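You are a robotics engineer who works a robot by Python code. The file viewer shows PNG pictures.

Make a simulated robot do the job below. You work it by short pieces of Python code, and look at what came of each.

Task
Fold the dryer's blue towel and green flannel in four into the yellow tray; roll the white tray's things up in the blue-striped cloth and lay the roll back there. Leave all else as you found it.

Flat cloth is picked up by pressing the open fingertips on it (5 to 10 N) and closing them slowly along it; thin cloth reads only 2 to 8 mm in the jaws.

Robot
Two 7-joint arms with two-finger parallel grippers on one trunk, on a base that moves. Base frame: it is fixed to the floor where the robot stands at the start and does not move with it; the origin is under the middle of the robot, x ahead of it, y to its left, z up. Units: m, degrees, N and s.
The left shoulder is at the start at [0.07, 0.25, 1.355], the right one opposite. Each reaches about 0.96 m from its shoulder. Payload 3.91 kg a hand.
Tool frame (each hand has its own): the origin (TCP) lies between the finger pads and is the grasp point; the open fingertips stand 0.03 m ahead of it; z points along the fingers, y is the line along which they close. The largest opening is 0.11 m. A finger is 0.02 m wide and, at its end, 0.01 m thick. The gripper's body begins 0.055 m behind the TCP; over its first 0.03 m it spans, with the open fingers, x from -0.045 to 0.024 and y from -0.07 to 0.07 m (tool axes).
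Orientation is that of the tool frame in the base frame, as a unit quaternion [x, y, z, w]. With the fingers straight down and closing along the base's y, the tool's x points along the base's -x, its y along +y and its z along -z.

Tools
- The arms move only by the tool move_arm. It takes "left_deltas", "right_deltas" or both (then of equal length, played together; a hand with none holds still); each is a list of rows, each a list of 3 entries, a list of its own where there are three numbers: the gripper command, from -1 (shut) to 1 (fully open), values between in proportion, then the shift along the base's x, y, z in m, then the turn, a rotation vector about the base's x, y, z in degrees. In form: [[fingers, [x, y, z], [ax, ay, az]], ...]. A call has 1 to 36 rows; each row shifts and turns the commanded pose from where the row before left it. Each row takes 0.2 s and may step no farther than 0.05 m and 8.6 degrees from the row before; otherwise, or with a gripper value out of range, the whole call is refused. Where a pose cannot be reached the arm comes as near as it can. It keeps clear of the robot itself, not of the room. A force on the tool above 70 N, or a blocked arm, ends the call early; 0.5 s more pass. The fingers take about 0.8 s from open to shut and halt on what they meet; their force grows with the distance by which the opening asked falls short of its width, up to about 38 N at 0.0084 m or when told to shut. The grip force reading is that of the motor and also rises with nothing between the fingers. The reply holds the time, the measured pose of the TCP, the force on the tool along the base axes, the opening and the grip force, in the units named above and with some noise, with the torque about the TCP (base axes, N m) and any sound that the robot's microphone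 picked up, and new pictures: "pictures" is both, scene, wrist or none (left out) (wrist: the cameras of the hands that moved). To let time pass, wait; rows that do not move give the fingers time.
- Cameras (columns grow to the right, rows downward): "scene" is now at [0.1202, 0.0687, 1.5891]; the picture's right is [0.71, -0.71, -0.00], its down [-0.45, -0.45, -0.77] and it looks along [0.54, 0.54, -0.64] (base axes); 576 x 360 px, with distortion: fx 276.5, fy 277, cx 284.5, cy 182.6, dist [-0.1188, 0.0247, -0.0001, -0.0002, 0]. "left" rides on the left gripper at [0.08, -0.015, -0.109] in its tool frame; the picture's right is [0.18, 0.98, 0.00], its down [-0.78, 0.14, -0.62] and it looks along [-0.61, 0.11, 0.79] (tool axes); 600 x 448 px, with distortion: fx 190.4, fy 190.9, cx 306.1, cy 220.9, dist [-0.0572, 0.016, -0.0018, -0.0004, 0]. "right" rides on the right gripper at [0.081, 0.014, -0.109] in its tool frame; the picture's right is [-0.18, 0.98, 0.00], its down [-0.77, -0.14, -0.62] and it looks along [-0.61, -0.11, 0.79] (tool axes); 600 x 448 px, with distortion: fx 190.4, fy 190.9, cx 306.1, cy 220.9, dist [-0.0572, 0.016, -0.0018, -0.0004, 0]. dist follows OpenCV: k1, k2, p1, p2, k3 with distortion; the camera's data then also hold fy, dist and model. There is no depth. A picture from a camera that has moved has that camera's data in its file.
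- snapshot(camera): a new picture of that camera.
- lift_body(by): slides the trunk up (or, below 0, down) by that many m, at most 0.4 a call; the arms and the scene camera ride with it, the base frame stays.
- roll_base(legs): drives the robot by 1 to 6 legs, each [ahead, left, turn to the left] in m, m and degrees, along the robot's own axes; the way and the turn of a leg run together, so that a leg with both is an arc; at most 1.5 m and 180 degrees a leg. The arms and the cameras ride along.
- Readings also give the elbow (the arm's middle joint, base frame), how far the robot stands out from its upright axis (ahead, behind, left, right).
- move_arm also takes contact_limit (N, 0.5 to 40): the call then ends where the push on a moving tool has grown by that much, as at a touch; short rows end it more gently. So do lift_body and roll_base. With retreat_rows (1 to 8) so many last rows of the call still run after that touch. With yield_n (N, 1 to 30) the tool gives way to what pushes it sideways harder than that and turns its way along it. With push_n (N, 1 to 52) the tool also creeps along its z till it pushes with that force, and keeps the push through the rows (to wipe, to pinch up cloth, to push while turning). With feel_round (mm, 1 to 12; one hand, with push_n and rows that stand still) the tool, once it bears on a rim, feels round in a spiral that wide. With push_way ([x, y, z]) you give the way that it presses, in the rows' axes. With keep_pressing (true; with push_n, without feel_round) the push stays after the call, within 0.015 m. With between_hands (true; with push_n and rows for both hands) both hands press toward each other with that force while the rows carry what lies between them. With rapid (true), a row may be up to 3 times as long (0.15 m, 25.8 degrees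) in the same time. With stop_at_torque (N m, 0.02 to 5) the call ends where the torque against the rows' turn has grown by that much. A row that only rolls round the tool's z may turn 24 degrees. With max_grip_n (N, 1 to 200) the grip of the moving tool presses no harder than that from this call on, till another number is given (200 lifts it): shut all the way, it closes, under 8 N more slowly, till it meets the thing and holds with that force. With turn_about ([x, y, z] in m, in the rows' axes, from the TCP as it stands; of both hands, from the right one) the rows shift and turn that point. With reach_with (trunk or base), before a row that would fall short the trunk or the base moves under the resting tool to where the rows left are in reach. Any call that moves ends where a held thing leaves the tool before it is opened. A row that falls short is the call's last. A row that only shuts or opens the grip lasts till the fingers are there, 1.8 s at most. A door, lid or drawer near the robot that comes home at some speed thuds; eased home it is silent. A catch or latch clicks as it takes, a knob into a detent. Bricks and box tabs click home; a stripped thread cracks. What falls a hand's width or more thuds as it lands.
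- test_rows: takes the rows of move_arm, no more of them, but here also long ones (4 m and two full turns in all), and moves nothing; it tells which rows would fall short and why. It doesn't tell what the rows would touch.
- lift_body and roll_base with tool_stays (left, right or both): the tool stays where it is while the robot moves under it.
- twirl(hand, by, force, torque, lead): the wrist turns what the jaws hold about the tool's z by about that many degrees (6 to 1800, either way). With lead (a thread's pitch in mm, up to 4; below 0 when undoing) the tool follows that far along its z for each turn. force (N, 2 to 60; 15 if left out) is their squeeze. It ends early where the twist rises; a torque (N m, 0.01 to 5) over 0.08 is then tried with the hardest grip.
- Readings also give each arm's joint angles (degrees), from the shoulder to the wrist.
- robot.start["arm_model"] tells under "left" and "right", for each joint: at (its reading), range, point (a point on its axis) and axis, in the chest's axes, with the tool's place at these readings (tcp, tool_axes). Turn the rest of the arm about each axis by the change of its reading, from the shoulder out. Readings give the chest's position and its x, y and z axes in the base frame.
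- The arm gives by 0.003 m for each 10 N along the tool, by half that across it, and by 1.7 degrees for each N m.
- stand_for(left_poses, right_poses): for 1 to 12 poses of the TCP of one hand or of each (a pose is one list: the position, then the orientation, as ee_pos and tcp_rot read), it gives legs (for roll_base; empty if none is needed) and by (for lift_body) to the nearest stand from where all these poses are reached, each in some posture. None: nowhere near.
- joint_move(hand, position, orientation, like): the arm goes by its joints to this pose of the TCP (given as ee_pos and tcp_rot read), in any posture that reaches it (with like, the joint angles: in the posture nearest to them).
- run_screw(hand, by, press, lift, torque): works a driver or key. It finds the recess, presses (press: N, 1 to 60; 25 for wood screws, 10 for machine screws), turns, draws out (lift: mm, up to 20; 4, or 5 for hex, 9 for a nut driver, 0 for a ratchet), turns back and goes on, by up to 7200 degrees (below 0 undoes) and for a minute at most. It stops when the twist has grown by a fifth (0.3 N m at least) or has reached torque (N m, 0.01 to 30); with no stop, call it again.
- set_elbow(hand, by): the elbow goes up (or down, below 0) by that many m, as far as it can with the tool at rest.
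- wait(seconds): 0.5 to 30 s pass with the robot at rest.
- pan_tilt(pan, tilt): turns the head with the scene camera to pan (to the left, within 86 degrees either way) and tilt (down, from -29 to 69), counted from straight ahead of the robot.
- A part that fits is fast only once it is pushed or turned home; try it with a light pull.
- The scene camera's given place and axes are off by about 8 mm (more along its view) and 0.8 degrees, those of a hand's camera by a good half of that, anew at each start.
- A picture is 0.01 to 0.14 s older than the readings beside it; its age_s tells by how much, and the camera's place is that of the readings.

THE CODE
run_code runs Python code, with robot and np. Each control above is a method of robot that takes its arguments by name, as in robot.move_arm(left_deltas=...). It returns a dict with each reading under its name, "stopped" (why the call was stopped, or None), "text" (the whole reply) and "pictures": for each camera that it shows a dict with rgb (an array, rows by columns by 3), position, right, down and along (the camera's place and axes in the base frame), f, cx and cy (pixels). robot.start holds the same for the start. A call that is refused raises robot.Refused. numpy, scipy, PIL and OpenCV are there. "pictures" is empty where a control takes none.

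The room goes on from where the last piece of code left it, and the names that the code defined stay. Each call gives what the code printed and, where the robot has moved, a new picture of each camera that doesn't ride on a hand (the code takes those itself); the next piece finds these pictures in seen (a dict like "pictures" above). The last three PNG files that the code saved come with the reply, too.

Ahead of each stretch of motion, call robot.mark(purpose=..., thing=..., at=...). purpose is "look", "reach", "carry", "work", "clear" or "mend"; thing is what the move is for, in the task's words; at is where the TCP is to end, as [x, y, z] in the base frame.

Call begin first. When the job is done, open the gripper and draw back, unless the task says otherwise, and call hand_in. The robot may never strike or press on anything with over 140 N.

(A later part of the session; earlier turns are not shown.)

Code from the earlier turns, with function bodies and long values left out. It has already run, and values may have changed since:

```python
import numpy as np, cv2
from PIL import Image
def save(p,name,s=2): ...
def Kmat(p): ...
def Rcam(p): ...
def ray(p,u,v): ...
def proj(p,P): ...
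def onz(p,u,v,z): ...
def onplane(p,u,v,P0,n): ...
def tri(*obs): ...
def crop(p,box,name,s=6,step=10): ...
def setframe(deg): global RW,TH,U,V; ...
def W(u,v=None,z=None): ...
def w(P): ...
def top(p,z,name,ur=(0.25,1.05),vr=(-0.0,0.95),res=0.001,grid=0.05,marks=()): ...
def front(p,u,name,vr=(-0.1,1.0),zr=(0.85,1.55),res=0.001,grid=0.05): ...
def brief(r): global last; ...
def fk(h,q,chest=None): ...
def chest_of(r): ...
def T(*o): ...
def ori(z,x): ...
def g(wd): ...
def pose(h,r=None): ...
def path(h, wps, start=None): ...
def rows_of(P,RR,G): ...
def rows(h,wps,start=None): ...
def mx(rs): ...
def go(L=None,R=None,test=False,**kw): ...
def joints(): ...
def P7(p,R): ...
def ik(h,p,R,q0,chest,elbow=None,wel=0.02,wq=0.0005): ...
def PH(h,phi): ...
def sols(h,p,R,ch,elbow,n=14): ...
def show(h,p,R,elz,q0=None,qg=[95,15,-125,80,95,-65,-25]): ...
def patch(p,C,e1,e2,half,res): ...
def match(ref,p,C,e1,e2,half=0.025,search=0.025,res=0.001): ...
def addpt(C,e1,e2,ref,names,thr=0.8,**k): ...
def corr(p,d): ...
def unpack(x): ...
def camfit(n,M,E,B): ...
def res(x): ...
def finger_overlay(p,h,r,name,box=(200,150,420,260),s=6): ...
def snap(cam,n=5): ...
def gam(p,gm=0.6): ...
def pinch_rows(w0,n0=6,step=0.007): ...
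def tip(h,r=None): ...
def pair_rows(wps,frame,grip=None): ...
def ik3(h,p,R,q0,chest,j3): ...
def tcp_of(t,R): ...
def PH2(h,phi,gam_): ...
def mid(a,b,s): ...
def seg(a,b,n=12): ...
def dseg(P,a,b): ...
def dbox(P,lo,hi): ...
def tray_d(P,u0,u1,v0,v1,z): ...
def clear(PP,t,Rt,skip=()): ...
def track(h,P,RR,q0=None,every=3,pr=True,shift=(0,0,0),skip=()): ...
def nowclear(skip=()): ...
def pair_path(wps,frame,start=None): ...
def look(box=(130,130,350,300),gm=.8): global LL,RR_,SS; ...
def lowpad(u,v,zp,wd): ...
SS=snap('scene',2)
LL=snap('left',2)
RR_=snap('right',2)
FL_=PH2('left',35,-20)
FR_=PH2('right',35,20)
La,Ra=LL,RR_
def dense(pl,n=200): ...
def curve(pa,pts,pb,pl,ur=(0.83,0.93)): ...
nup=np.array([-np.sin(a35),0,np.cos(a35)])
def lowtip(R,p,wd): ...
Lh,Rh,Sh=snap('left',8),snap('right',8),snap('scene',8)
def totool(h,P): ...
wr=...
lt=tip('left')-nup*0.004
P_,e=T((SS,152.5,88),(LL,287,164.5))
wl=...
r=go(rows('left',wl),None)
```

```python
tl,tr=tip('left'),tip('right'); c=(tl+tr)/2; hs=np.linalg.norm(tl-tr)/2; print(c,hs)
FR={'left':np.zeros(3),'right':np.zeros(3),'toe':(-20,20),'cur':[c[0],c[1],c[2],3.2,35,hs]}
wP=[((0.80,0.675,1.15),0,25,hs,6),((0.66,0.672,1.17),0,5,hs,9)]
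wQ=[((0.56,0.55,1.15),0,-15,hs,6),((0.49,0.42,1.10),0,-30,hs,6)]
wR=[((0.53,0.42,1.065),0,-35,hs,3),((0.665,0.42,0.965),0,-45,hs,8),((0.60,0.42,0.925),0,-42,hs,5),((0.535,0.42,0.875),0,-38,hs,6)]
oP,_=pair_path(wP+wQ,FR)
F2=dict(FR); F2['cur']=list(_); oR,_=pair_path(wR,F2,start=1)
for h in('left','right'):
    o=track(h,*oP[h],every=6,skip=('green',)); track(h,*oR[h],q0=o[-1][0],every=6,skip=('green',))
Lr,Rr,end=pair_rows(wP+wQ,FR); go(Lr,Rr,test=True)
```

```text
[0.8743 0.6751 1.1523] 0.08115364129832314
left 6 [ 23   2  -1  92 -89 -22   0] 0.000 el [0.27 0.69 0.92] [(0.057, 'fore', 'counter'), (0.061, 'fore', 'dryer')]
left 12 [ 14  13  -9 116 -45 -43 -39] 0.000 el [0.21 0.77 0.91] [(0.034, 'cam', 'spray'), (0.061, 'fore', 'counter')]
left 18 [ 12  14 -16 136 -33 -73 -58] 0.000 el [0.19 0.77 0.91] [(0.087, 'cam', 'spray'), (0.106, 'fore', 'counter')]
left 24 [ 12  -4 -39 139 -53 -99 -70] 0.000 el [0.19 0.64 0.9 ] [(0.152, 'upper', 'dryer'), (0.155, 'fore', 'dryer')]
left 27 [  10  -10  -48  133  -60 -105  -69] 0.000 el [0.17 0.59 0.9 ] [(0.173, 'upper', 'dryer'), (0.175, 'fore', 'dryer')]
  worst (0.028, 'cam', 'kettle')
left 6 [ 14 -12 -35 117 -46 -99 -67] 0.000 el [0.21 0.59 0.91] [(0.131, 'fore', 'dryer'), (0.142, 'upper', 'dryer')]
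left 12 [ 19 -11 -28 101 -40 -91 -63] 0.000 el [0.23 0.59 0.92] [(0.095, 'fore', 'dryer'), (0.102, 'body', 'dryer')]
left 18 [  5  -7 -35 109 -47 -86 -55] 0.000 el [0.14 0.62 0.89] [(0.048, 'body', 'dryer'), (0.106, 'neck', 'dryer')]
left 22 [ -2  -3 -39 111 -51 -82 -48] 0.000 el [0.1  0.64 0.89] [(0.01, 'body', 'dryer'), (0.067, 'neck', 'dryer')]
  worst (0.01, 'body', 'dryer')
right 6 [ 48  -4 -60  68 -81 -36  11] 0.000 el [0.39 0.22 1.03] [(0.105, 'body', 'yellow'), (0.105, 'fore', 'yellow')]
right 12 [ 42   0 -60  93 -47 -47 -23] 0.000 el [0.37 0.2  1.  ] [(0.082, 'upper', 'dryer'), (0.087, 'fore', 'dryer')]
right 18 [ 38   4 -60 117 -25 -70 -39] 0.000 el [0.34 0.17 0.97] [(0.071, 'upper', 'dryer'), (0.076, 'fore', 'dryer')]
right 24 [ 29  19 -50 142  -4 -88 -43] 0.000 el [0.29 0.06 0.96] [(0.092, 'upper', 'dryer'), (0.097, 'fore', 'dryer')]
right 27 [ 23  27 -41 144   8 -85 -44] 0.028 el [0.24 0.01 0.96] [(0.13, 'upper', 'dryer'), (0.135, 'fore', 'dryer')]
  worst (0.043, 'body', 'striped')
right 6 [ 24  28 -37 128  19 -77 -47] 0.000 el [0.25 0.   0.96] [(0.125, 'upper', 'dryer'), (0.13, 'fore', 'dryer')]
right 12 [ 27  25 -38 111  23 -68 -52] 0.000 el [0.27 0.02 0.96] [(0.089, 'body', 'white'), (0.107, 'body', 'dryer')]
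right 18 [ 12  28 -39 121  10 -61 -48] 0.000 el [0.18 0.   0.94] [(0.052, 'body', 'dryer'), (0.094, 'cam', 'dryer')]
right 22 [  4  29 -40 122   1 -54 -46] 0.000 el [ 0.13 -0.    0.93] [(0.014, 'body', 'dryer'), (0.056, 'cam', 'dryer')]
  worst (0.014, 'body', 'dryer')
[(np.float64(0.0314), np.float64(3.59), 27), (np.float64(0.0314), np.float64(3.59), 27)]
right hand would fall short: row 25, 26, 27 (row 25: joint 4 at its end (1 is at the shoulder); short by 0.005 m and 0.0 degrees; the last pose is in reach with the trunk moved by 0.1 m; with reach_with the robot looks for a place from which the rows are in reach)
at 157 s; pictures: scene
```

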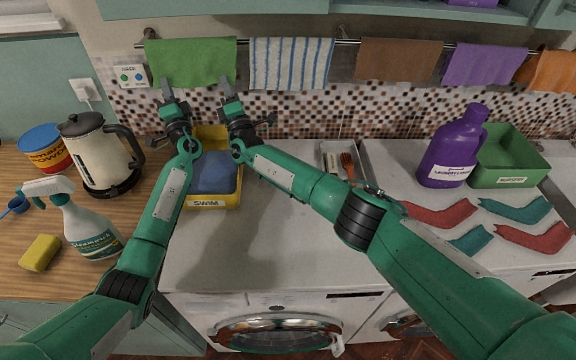

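```python
wQ=[((0.58,0.56,1.155),0,-18,hs,6),((0.53,0.425,1.11),0,-42,hs,7)]
Lr,Rr,end=pair_rows(wP+wQ,FR); go(Lr,Rr,test=True)
robot.mark(purpose='carry',thing='green flannel',at=list(W(0.51,0.50,1.13)))
r=go(Lr[:15],Rr[:15]); nowclear(('green',)); Sx=snap('scene',1); save(Sx,'a.png',2)
ok=r['stopped'] is None and r['left_grip_width']>0.002 and r['right_grip_width']>0.002
if ok:
    r=go(Lr[15:],Rr[15:]); FR['cur']=list(end); joints(); nowclear(('green',)); 
    LL=snap('left',2); RR_=snap('right',2); save(gam(LL,.8),'l.png'); save(gam(RR_,.8),'r.png')
```

```text
[(np.float64(0.0276), np.float64(4.16), 28), (np.float64(0.0276), np.float64(4.16), 28)]
every row is in reach
t=161.2 stopped=None
 left room [0.6316 0.7421 1.1672] F [ 0.7 -0.2 -0.2] w=0.0041 g=4.9
 right room [0.6314 0.5812 1.168 ] F [-0.3 -0.6 -0.3] w=0.0038 g=9.0
left [(0.033, 'cam', 'spray'), (0.09, 'fore', 'counter'), (0.104, 'neck', 'spray')]
right [(0.073, 'upper', 'dryer'), (0.078, 'fore', 'dryer'), (0.157, 'body', 'cabinet')]
t=168.3 stopped=None
 left room [0.5089 0.4952 1.1291] F [ 0.4 -0.  -0.4] w=0.0041 g=4.9
 right room [0.5089 0.334  1.1283] F [-0.1  0.  -0.5] w=0.0038 g=9.2
left [106.1, 14.4, -110.1, 127.6, 59.2, -106.7, 31.2] elbow [0.4731 0.7589 1.388 ]
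right [26.7, 17.0, -29.5, 140.6, 20.6, -101.1, -50.4] elbow [0.2767 0.0729 0.9501]
chest [0.0255 0.4321 1.2858]
left [(0.136, 'upper', 'cabinet'), (0.141, 'fore', 'cabinet'), (0.186, 'upper', 'spray')]
right [(0.096, 'upper', 'dryer'), (0.101, 'fore', 'dryer'), (0.216, 'body', 'cabinet')]
at 168 s; pictures: scene, a.png, l.png, r.png
```

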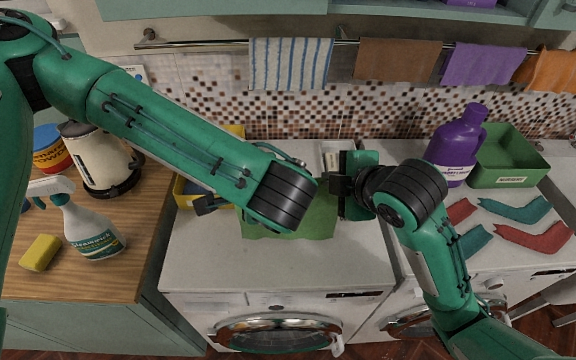

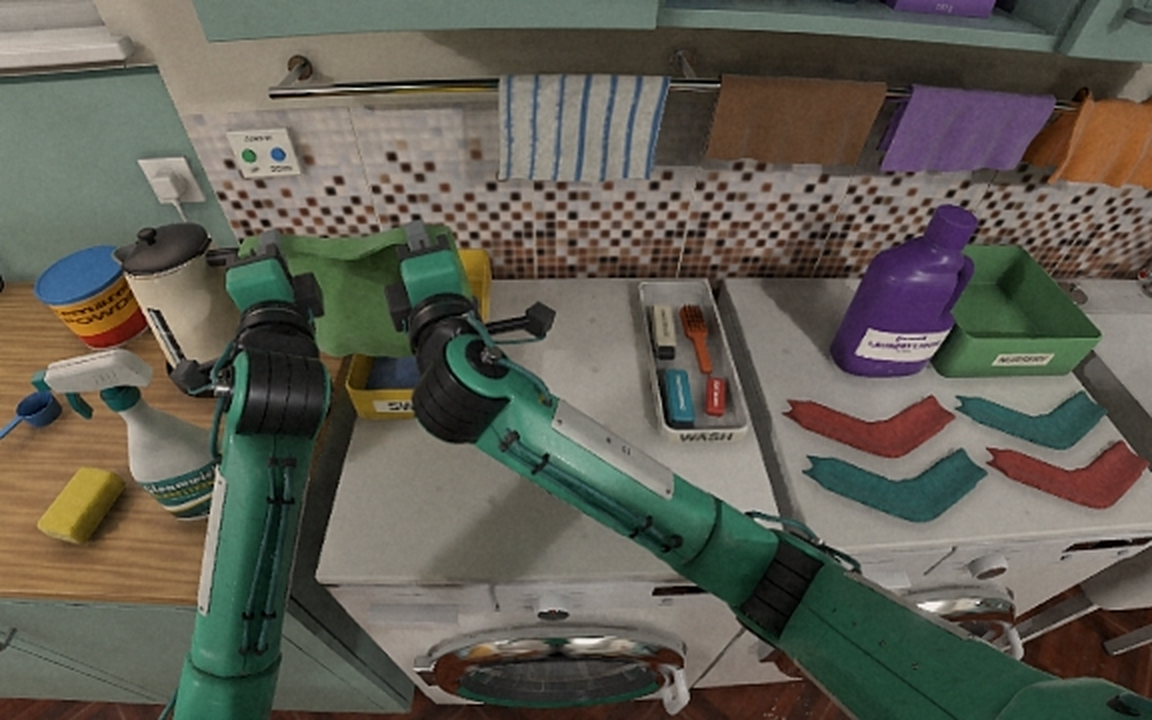

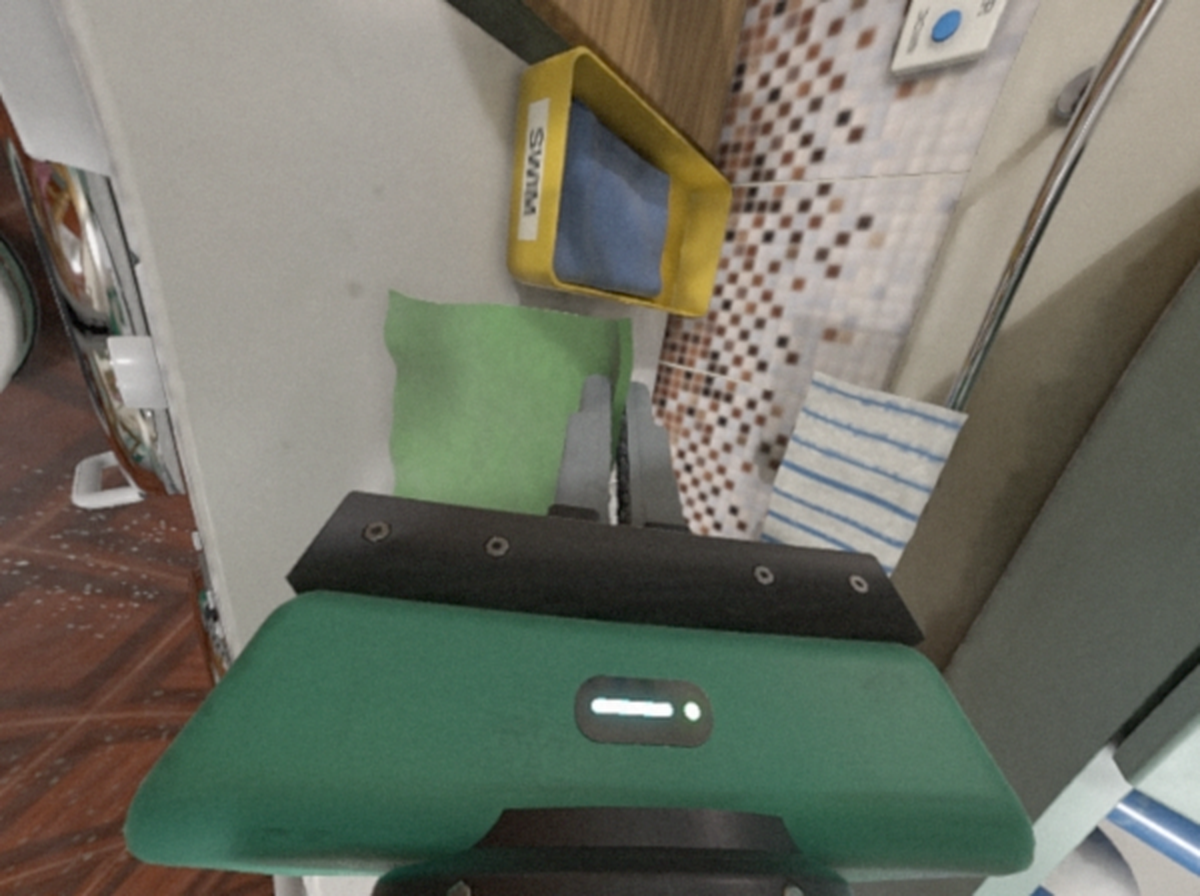

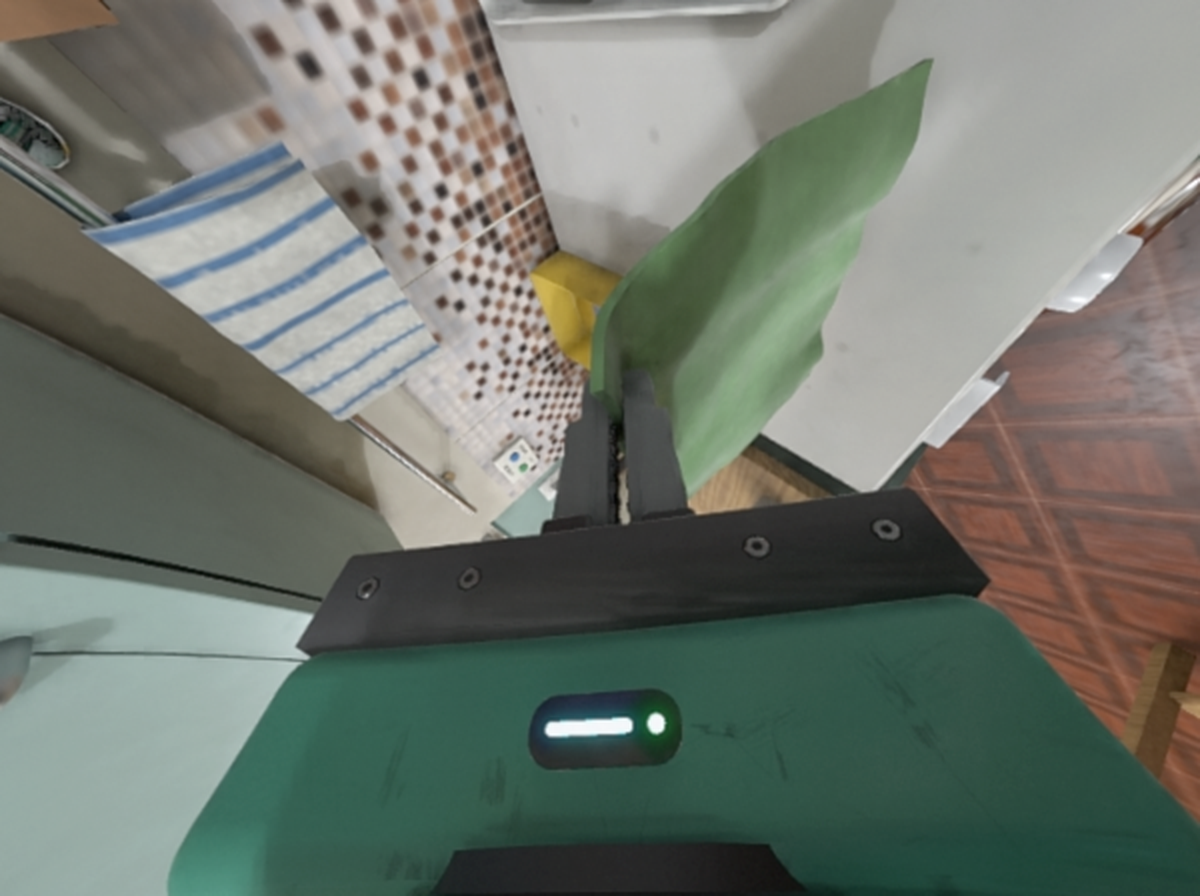

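```python
SS=snap('scene',3); LL=snap('left',2); RR_=snap('right',2)
a=np.hstack([Sh['rgb'][100:300,0:150],SS['rgb'][100:300,0:150]]); save(a,'a.png',3)
crop(SS,(220,170,360,260),'s.png',7)
print(T((SS,243,239),(LL,195,146)),T((SS,333,238),(RR_,466,30)))
wR=[((0.565,0.425,1.07),0,-45,hs,4),((0.62,0.425,1.035),0,-50,hs,4),((0.70,0.425,0.965),0,-58,hs,7)]
wS=[((0.655,0.425,0.935),0,-54,hs,4),((0.585,0.425,0.878),0,-48,hs,7)]
oR,_=pair_path(wR+wS,FR)
for h in('left','right'): track(h,*oR[h],every=6,skip=('green',))
Lr,Rr,end=pair_rows(wR+wS,FR); go(Lr,Rr,test=True)
```

```text
(array([0.5331, 0.5278, 0.8824]), [0.0, 0.0]) (array([0.5151, 0.2964, 0.91  ]), [0.0028, 0.0028])
left 6 [ 101   16 -115  116   55  -96   22] 0.000 el [0.48 0.77 1.36] [(0.132, 'upper', 'cabinet'), (0.137, 'fore', 'cabinet')]
left 12 [  96   15 -116   97   58  -84    6] 0.000 el [0.49 0.76 1.32] [(0.123, 'upper', 'spray'), (0.128, 'fore', 'spray')]
left 18 [  92   13 -118   96   53  -83   10] 0.000 el [0.49 0.75 1.29] [(0.1, 'upper', 'spray'), (0.105, 'body', 'dryer')]
left 24 [  87   12 -123  104   43  -88   25] 0.000 el [0.49 0.74 1.25] [(0.049, 'body', 'dryer'), (0.078, 'upper', 'spray')]
left 26 [  84   11 -125  105   40  -90   29] 0.000 el [0.49 0.74 1.24] [(0.029, 'body', 'dryer'), (0.073, 'upper', 'spray')]
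  worst (0.029, 'body', 'dryer')
right 6 [ 26  17 -29 127  23 -92 -54] 0.000 el [0.27 0.07 0.95] [(0.097, 'upper', 'dryer'), (0.102, 'fore', 'dryer')]
right 12 [ 32  14 -28 106  29 -87 -60] 0.000 el [0.31 0.09 0.96] [(0.082, 'upper', 'dryer'), (0.087, 'fore', 'dryer')]
right 18 [ 26  15 -29 105  26 -80 -61] 0.000 el [0.28 0.08 0.94] [(0.088, 'body', 'white'), (0.089, 'fore', 'dryer')]
right 24 [ 13  18 -31 114  18 -70 -60] 0.000 el [0.19 0.06 0.92] [(0.054, 'body', 'dryer'), (0.084, 'body', 'white')]
right 26 [  9  19 -31 115  15 -67 -59] 0.000 el [0.17 0.06 0.91] [(0.034, 'body', 'dryer'), (0.073, 'cam', 'dryer')]
  worst (0.034, 'body', 'dryer')
[(np.float64(0.0187), np.float64(1.51), 26), (np.float64(0.0187), np.float64(1.51), 26)]
every row is in reach
at 171 s; pictures: scene, a.png, s.png
```

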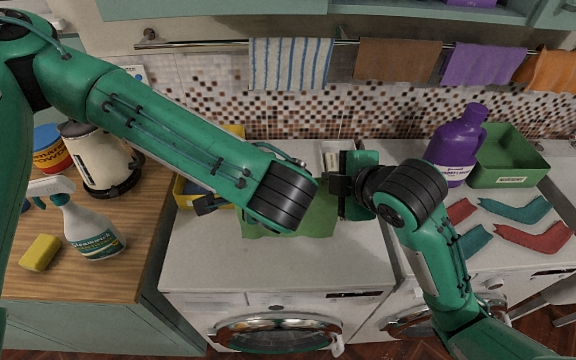

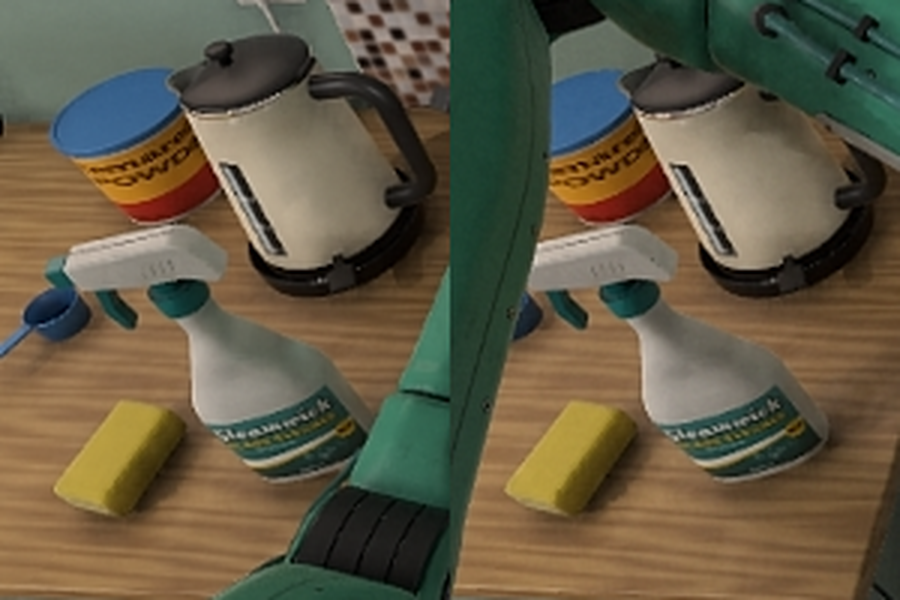

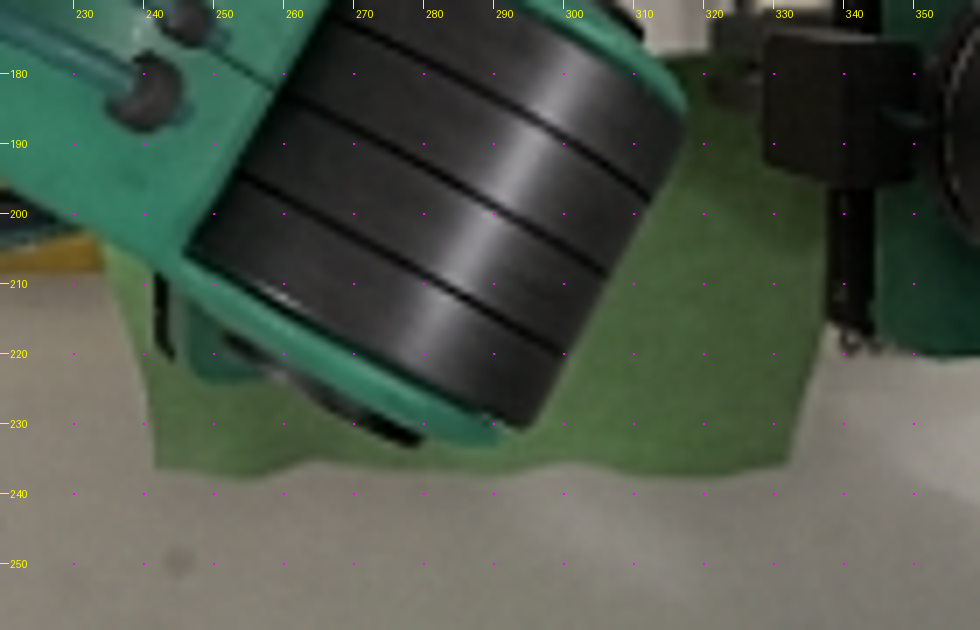

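```python
VF=0.437
wR=[((0.555,0.432,1.078),0,-45,hs,3),((0.61,VF,1.045),0,-50,hs,4),((0.70,VF,0.955),0,-56,hs,8)]
robot.mark(purpose='work',thing='green flannel',at=list(W(0.685,0.51,0.98)))
Lr,Rr,end=pair_rows(wR,FR); r=go(Lr,Rr); FR['cur']=list(end); joints(); look((200,130,380,270))
```

```text
t=174.8 stopped=None
 left room [0.6839 0.5083 0.9775] F [ 0.2 -0.2 -0.2] w=0.0041 g=5.1
 right room [0.6842 0.3456 0.9786] F [-0.2  0.1 -0.4] w=0.0038 g=8.3
left [93.7, 13.9, -119.0, 92.1, 55.7, -80.1, 5.9] elbow [0.4868 0.7559 1.301 ]
right [31.2, 13.3, -29.5, 100.4, 27.5, -80.6, -60.9] elbow [0.3054 0.0966 0.96  ]
chest [0.0262 0.432  1.2853]
at 175 s; pictures: scene, l.png, r.png, s.png
```

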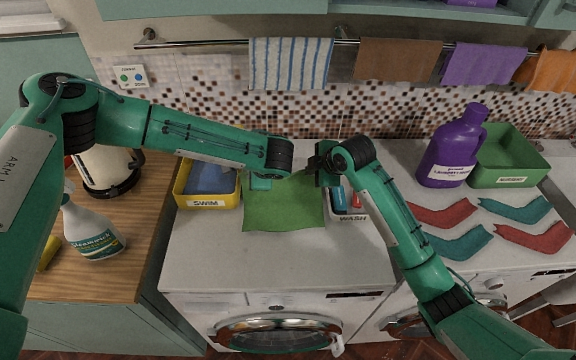

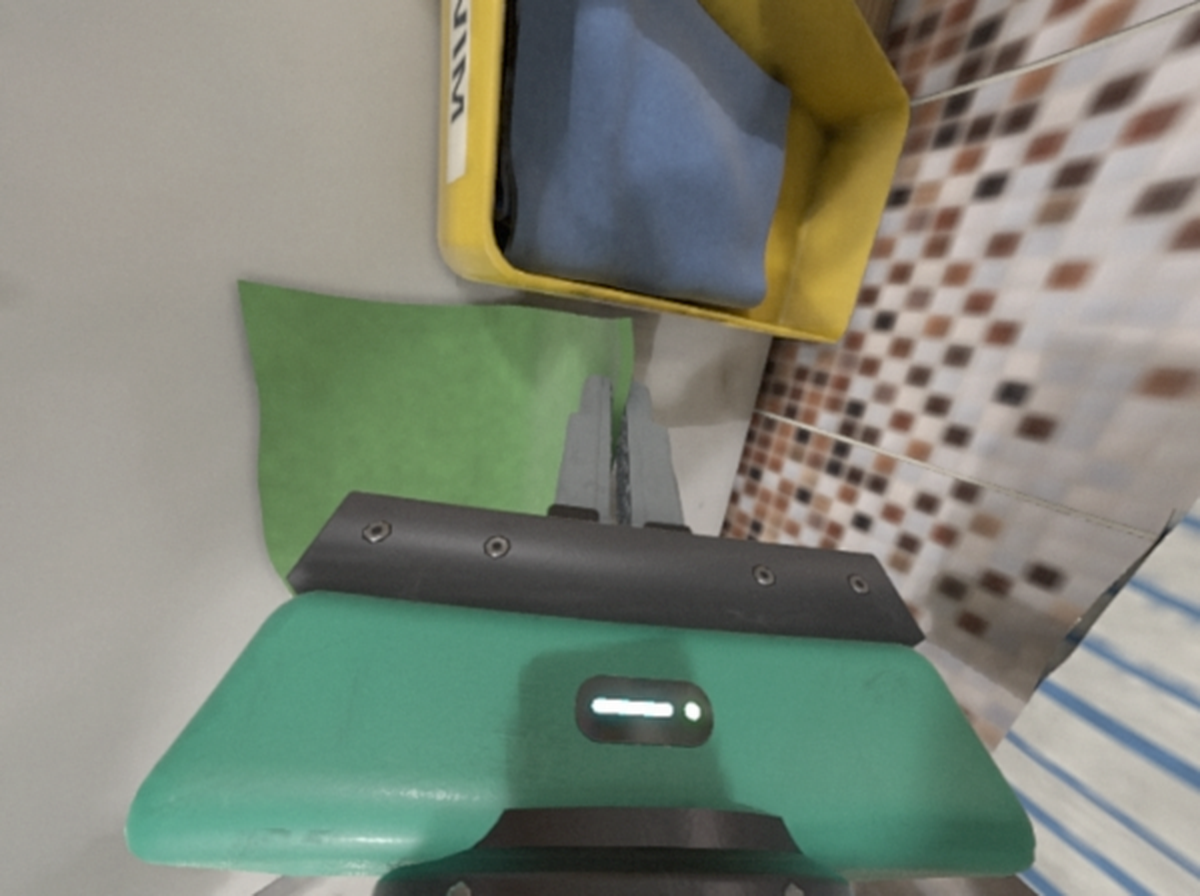

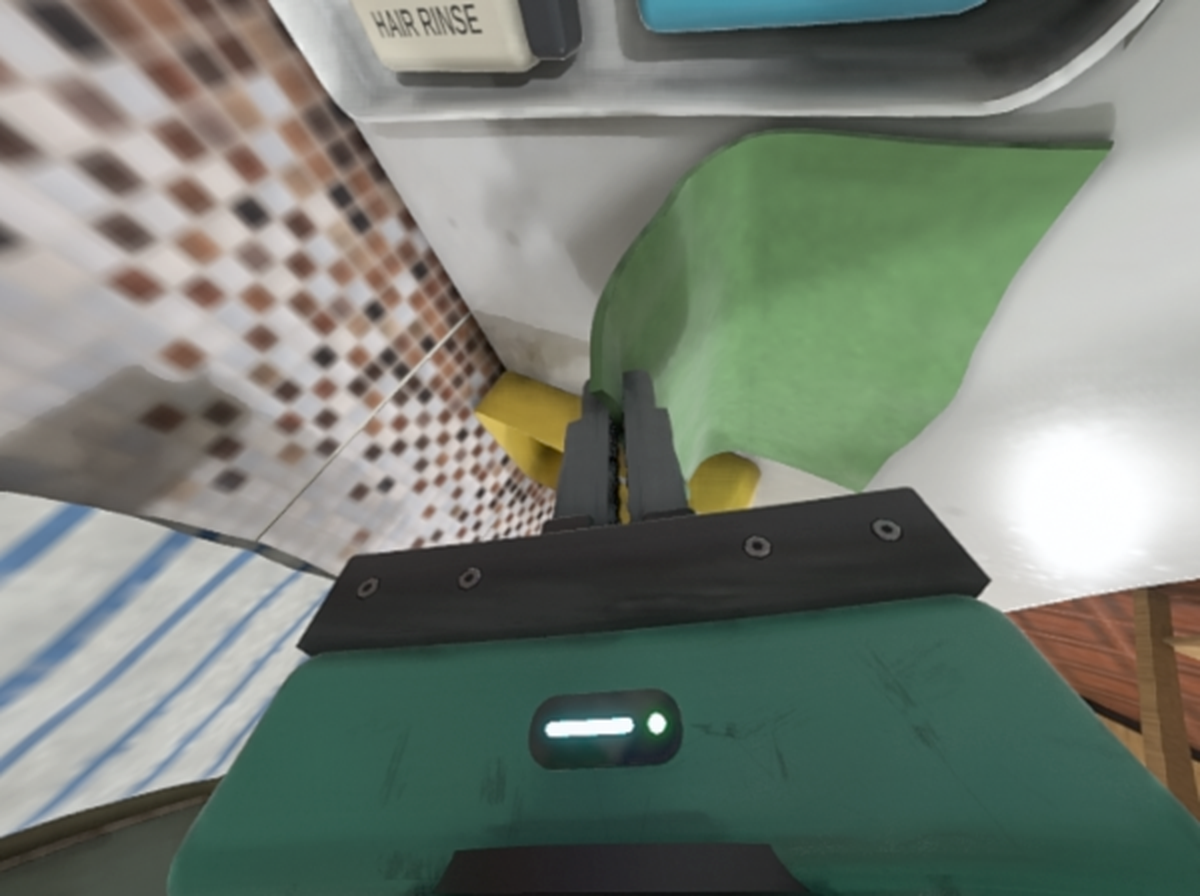

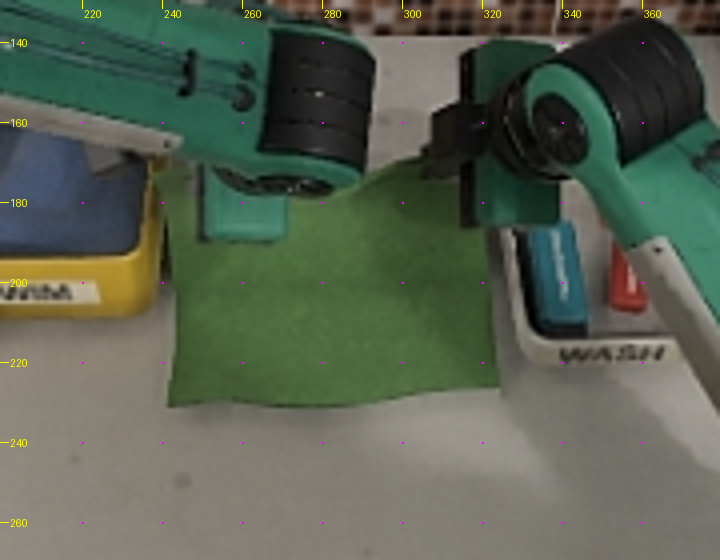

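```python
Lb=LL
print('NL',w(onz(SS,241,231,0.853)),w(onz(LL,119.5,140,0.853)),'NR',w(onz(SS,324,226,0.853)),w(onz(RR_,556,72,0.853)),'mid',w(onz(SS,280,231,0.853)))
print('held L',T((LL,315,159.5),(SS,237,172)),tip('left'),tip('right'))
# blue towel from above
ims=[top(p,0.868,None,ur=(0.62,1.0),vr=(0.52,0.78),res=0.0006) for p in (gam(LL,.7),gam(SS,.7))]
Image.fromarray(np.hstack([np.array(i) for i in ims])).save('a.png'); crop(gam(LL,.7),(230,0,460,175),'b.png',5)
```

```text
NL [0.5762 0.54   0.853 ] [0.5766 0.5402 0.853 ] NR [0.5913 0.3062 0.853 ] [0.5813 0.303  0.853 ] mid [0.5759 0.4311 0.853 ]
held L (array([0.686 , 0.5485, 0.9737]), [0.0014, 0.0014]) [0.6998 0.5186 0.9543] [0.7    0.3559 0.9553]
at 175 s; pictures: a.png, b.png
```

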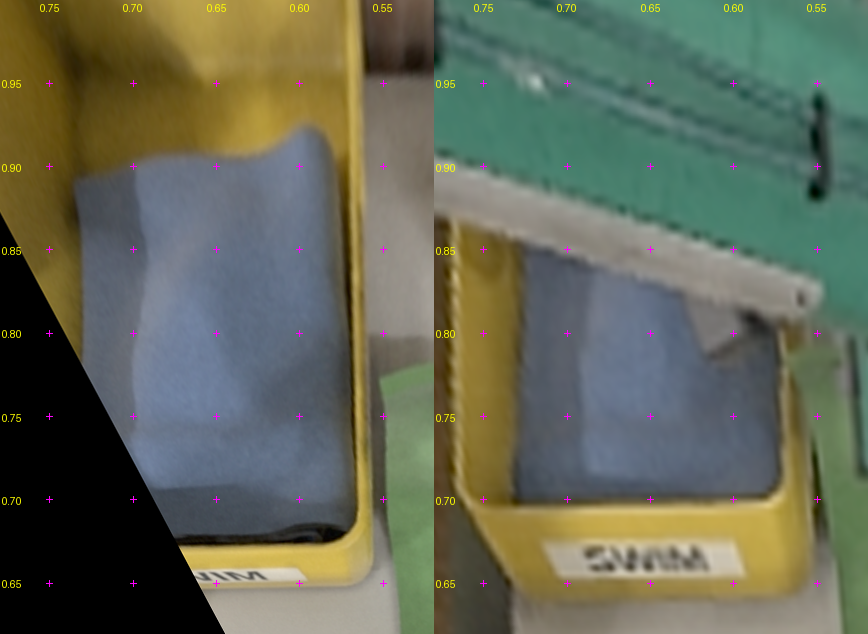

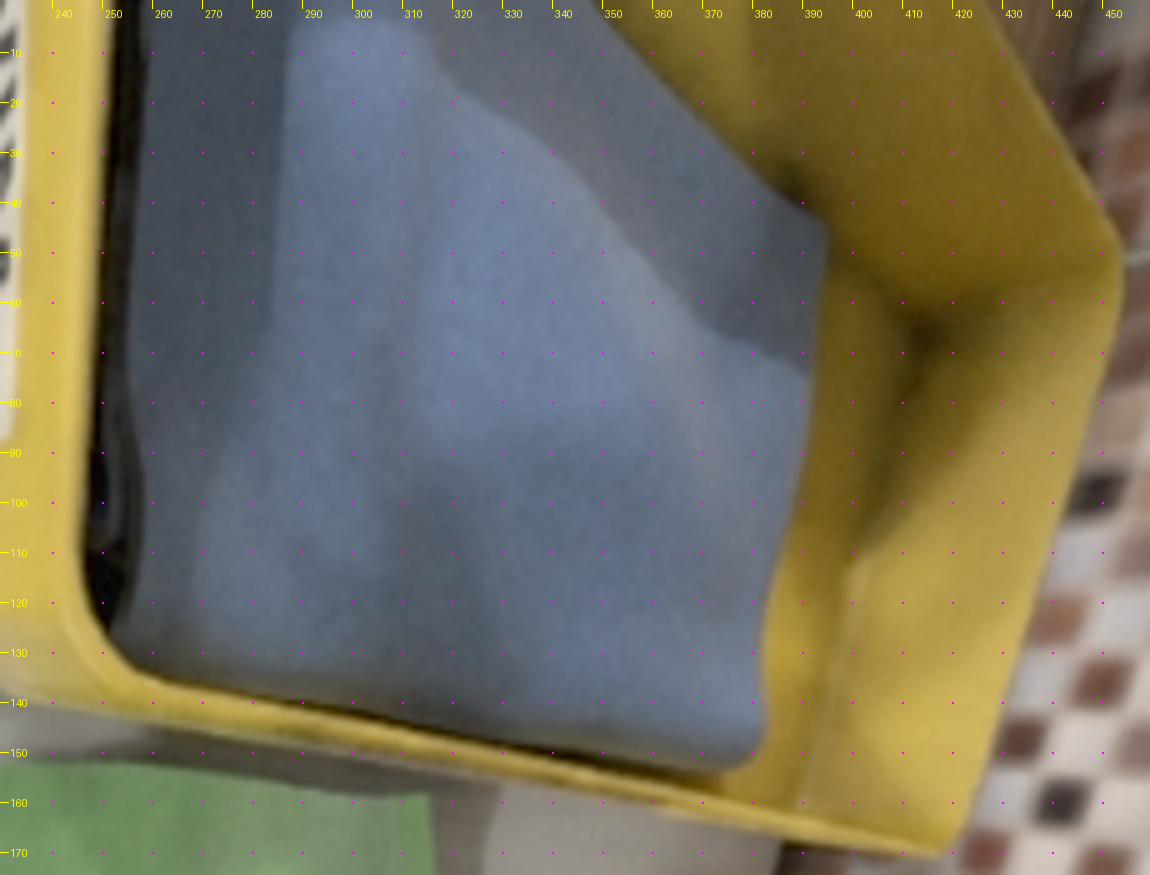

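```python
wS=[((0.665,0.433,0.935),0,-54,hs,4),((0.596,0.429,0.872),0.5,-46,hs,8)]
oR,_=pair_path(wS,FR)
for h in('left','right'): track(h,*oR[h],every=12,skip=('green',))
robot.mark(purpose='work',thing='green flannel',at=list(W(0.577,0.50,0.893)))
Lr,Rr,end=pair_rows(wS,FR); r=go(Lr,Rr); FR['cur']=list(end); joints(); look((200,130,380,270))
```

```text
left 12 [  85   11 -127  104   38  -90   31] 0.000 el [0.49 0.73 1.24] [(0.02, 'body', 'dryer'), (0.076, 'upper', 'spray')]
  worst (0.02, 'body', 'dryer')
right 12 [ 10  19 -32 113  14 -63 -59] 0.000 el [0.17 0.06 0.91] [(0.025, 'body', 'dryer'), (0.064, 'cam', 'dryer')]
  worst (0.025, 'body', 'dryer')
t=177.7 stopped=None
 left room [0.5763 0.4989 0.8924] F [ 0.4 -0.1 -0.3] w=0.0041 g=5.0
 right room [0.5774 0.3368 0.8918] F [ 0.   0.  -0.5] w=0.0038 g=8.9
left [85.0, 10.1, -126.9, 103.8, 38.8, -89.5, 31.3] elbow [0.4879 0.7323 1.2401]
right [9.5, 19.1, -31.5, 113.4, 14.7, -63.3, -60.1] elbow [0.1676 0.0603 0.9119]
chest [0.0257 0.4315 1.2856]
at 178 s; pictures: scene, l.png, r.png, s.png
```

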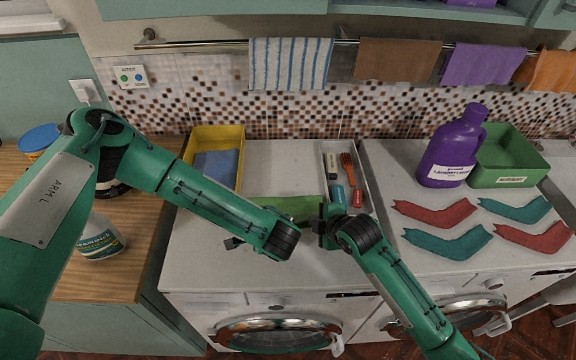

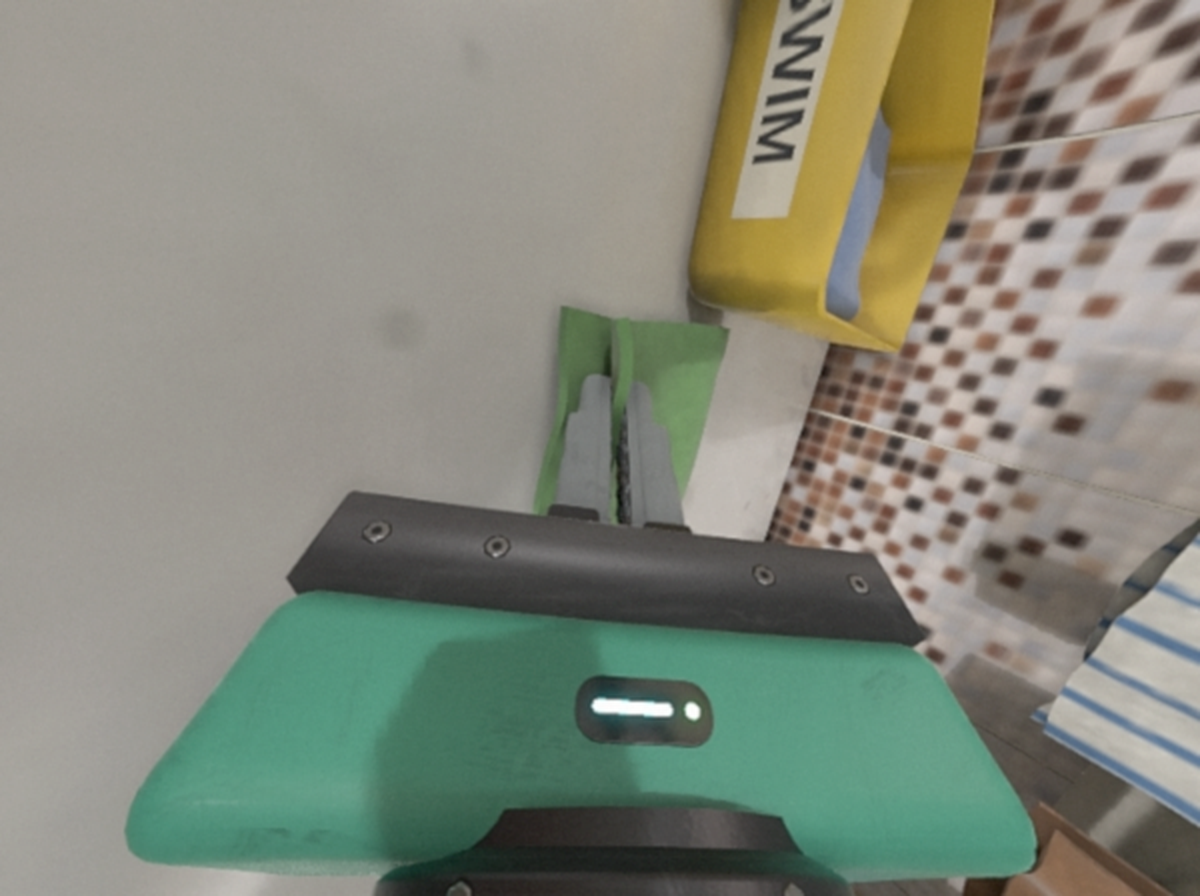

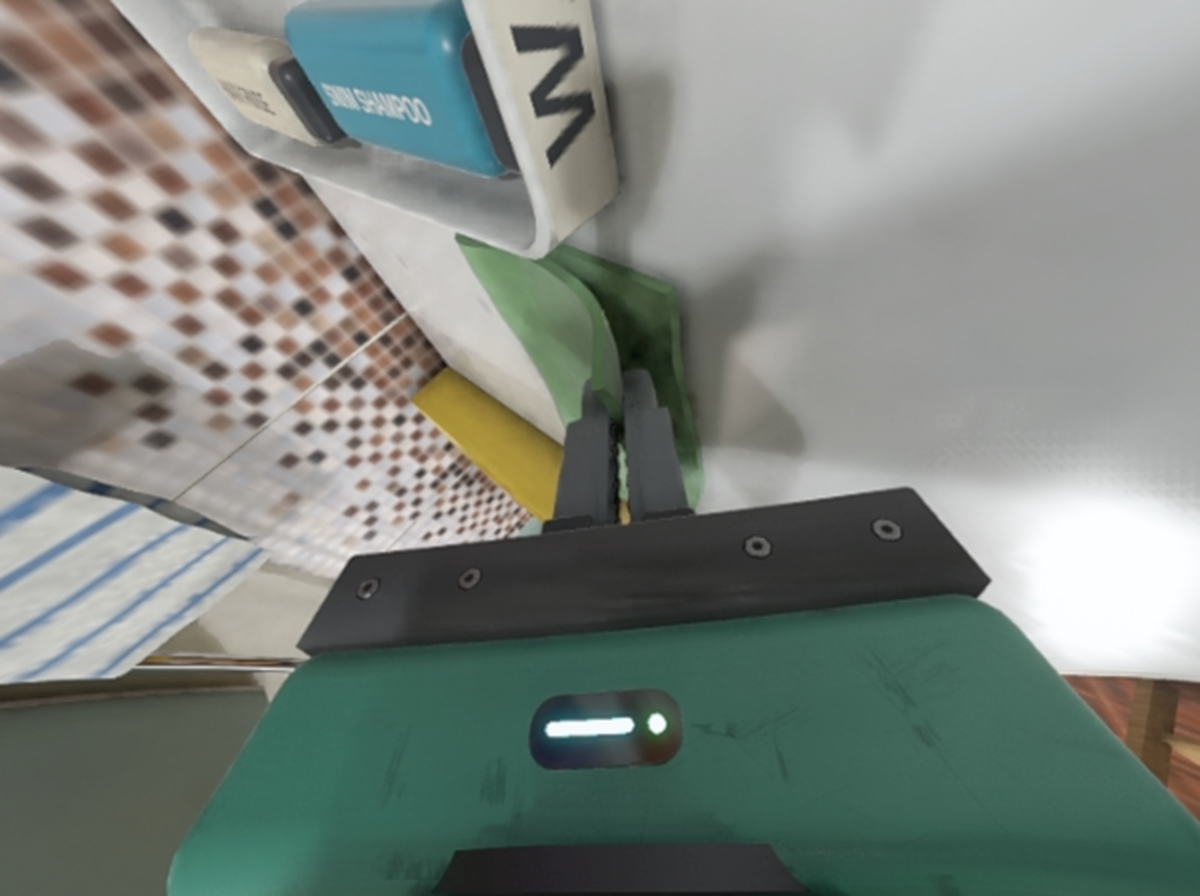

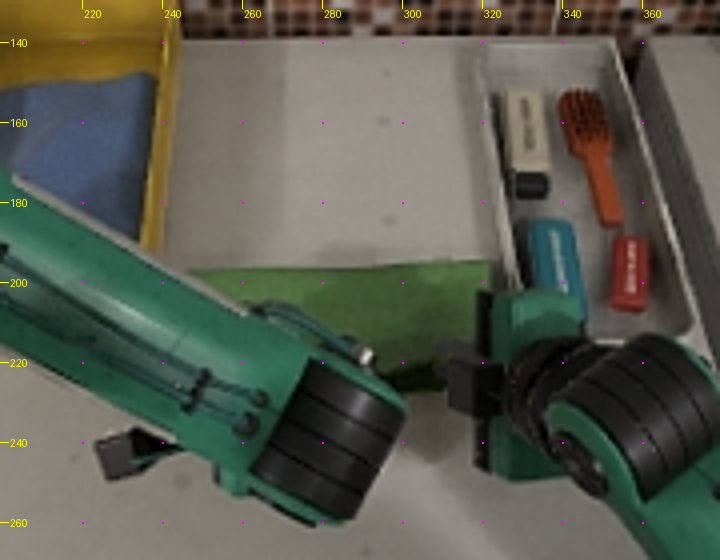

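```python
robot.mark(purpose='clear',thing='green flannel',at=list(W(0.53,0.50,0.95)))
wT=[((0.599,0.429,0.876),0.5,-46,hs,2),((0.572,0.427,0.888),0.5,-46,hs,3),((0.555,0.427,0.93),0.5,-52,hs+0.005,3)]
Lr,Rr,end=pair_rows(wT,FR,grip=([0,1,2,8],[-1,g(0.016),g(0.016),g(0.03)])); r=go(Lr,Rr); FR['cur']=list(end)
LL=snap('left'); RR_=snap('right'); SS=snap('scene')
ims=[top(gam(p,.8),0.858,None,ur=(0.52,0.76),vr=(0.26,0.58),res=0.0007,grid=0.02) for p in (LL,RR_,SS)]
Image.fromarray(np.hstack([np.array(i) for i in ims])).save('a.png')
def rect(p,z,ur,vr,res):
    us=np.arange(ur[1],ur[0],-res); vs=np.arange(vr[1],vr[0],-res); UU,VV=np.meshgrid(us,vs,indexing='ij')
    q=proj(p,W(np.stack([UU.ravel(),VV.ravel(),np.full(UU.size,z)],1))).astype(np.float32)
    return cv2.remap(p['rgb'].astype(np.float32),q[:,0].reshape(UU.shape),q[:,1].reshape(UU.shape),cv2.INTER_CUBIC)
def hp(x):
    x=np.log(x.mean(2)+3); return np.clip(cv2.GaussianBlur(x,(0,0),1.0)-cv2.GaussianBlur(x,(0,0),4),-.03,.03)
ur,vr=(0.66,0.94),(0.56,0.75); zs=np.arange(0.85,0.91,0.001); C=[]
for z in zs:
    I=[hp(rect(p,z,ur,vr,0.001)) for p in (Lb,La,Ra)]; G=lambda x:cv2.GaussianBlur(x,(0,0),9)
    C.append(sum(G(I[i]*I[j])/np.sqrt(G(I[i]**2)*G(I[j]**2)+1e-12) for i,j in((0,1),(0,2),(1,2))))
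C=np.array(C); Hm=zs[C.argmax(0)]; print(C.max(0).mean())
print(np.round((Hm[10::20,10::15]-0.85)*1000).astype(int)); print(np.round(C.max(0)[10::20,10::15],1))
```

```text
t=180.6 stopped=None
 left room [0.5367 0.5032 0.9524] F [ 0.3 -0.1 -0.2] w=0.0311 g=0.1
 right room [0.5395 0.3315 0.9522] F [ 0.   0.1 -0.4] w=0.0308 g=0.0
code77:13: RuntimeWarning: invalid value encountered in log
  x=np.log(x.mean(2)+3); return np.clip(cv2.GaussianBlur(x,(0,0),1.0)-cv2.GaussianBlur(x,(0,0),4),-.03,.03)
nan
[[34 37 38 43 50 50 48 50 59 55 26 26]
 [23 21 21 41 21 60 60 60 49 53 53 60]
 [47 47 47 54 51  6  9 35  7 32  5 60]
 [22 22 22 29 27 10  8 39 36 38 43 60]
 [ 0  0  0  4 39 25 21 27 26 41 41 32]
 [ 0  0  0  0 14 49 41 39 26 41 41 30]
 [ 0  0  0  0  0 24 59 37 14 34 32 60]
 [ 0  0  0  0  0  0 34 13 13 45 45 60]
 [ 0  0  0  0  0  0  9 44 44 45 51 60]
 [ 0  0  0  0  0  0  0 19 54 34 29 39]
 [ 0  0  0  0  0  0  0  0 29  9 44 60]
 [ 0  0  0  0  0  0  0  0  8 43 43 39]
 [ 0  0  0  0  0  0  0  0  8 43 30 43]
 [ 0  0  0  0  0  0  0  0  8 43 60 60]]
[[ 0.8  1.   0.5  0.6  1.2  1.1  0.8  0.8  0.9  0.7  0.6  0.8]
 [ 0.5  1.   0.8  0.2 -0.   0.1  0.9  0.4  0.4  0.6  0.4  0.7]
 [ nan  nan  nan  nan  0.2  0.7  0.4  0.4  0.3  0.5  0.5  0.6]
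 [ nan  nan  nan  nan  0.9  0.8  0.6  0.5  0.5  1.   1.3  0.8]
 [ nan  nan  nan  nan  nan  0.9  0.3  0.7  0.7  1.2  1.5  0.5]
 [ nan  nan  nan  nan  nan  nan  0.7  0.2  0.6  0.9  1.   0.6]
 [ nan  nan  nan  nan  nan  nan  nan  0.5  0.5  0.9  0.5  0.8]
 [ nan  nan  nan  nan  nan  nan  nan  0.7  0.6  0.4  0.7  0.8]
 [ nan  nan  nan  nan  nan  nan  nan  nan  0.4  0.3  0.6  0.9]
 [ nan  nan  nan  nan  nan  nan  nan  nan  nan  0.6  0.5  0.5]
 [ nan  nan  nan  nan  nan  nan  nan  nan  nan  0.5  0.4  0.5]
 [ nan  nan  nan  nan  nan  nan  nan  nan  nan  nan  0.2  0.6]
 [ nan  nan  nan  nan  nan  nan  nan  nan  nan  nan  0.6  0.7]
 [ nan  nan  nan  nan  nan  nan  nan  nan  nan  nan  1.1  1. ]]
at 181 s; pictures: scene, a.png
```

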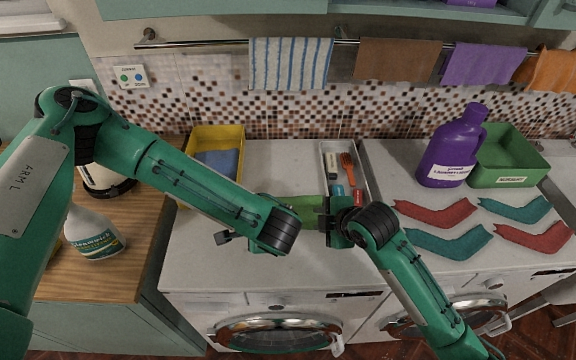

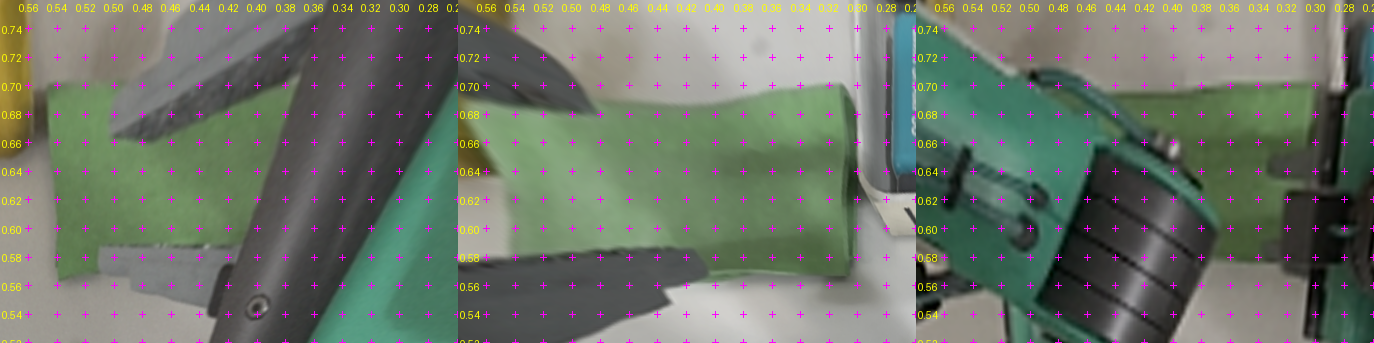

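```python
Lc=snap('left',16); Sc=snap('scene',16)
def enh(p,box,name,s=6):
    x0,y0,x1,y1=box; a=p['rgb'].astype(float); sub=a[y0:y1,x0:x1]; m=(sub[...,2]>sub[...,0]*1.08)
    lo,hi=np.percentile(sub[m].mean(1),[1,99.5]); q=dict(p); q['rgb']=np.clip((a-lo*0.8)/(hi*1.15-lo*0.8)*255,0,255).astype(np.uint8); crop(q,box,name,s)
enh(Lc,(310,10,460,180),'a.png',5); enh(Sc,(170,120,250,215),'b.png',9); enh(Ra,(170,90,400,215),'c.png',5)
```

```text
at 181 s; pictures: a.png, b.png, c.png
```

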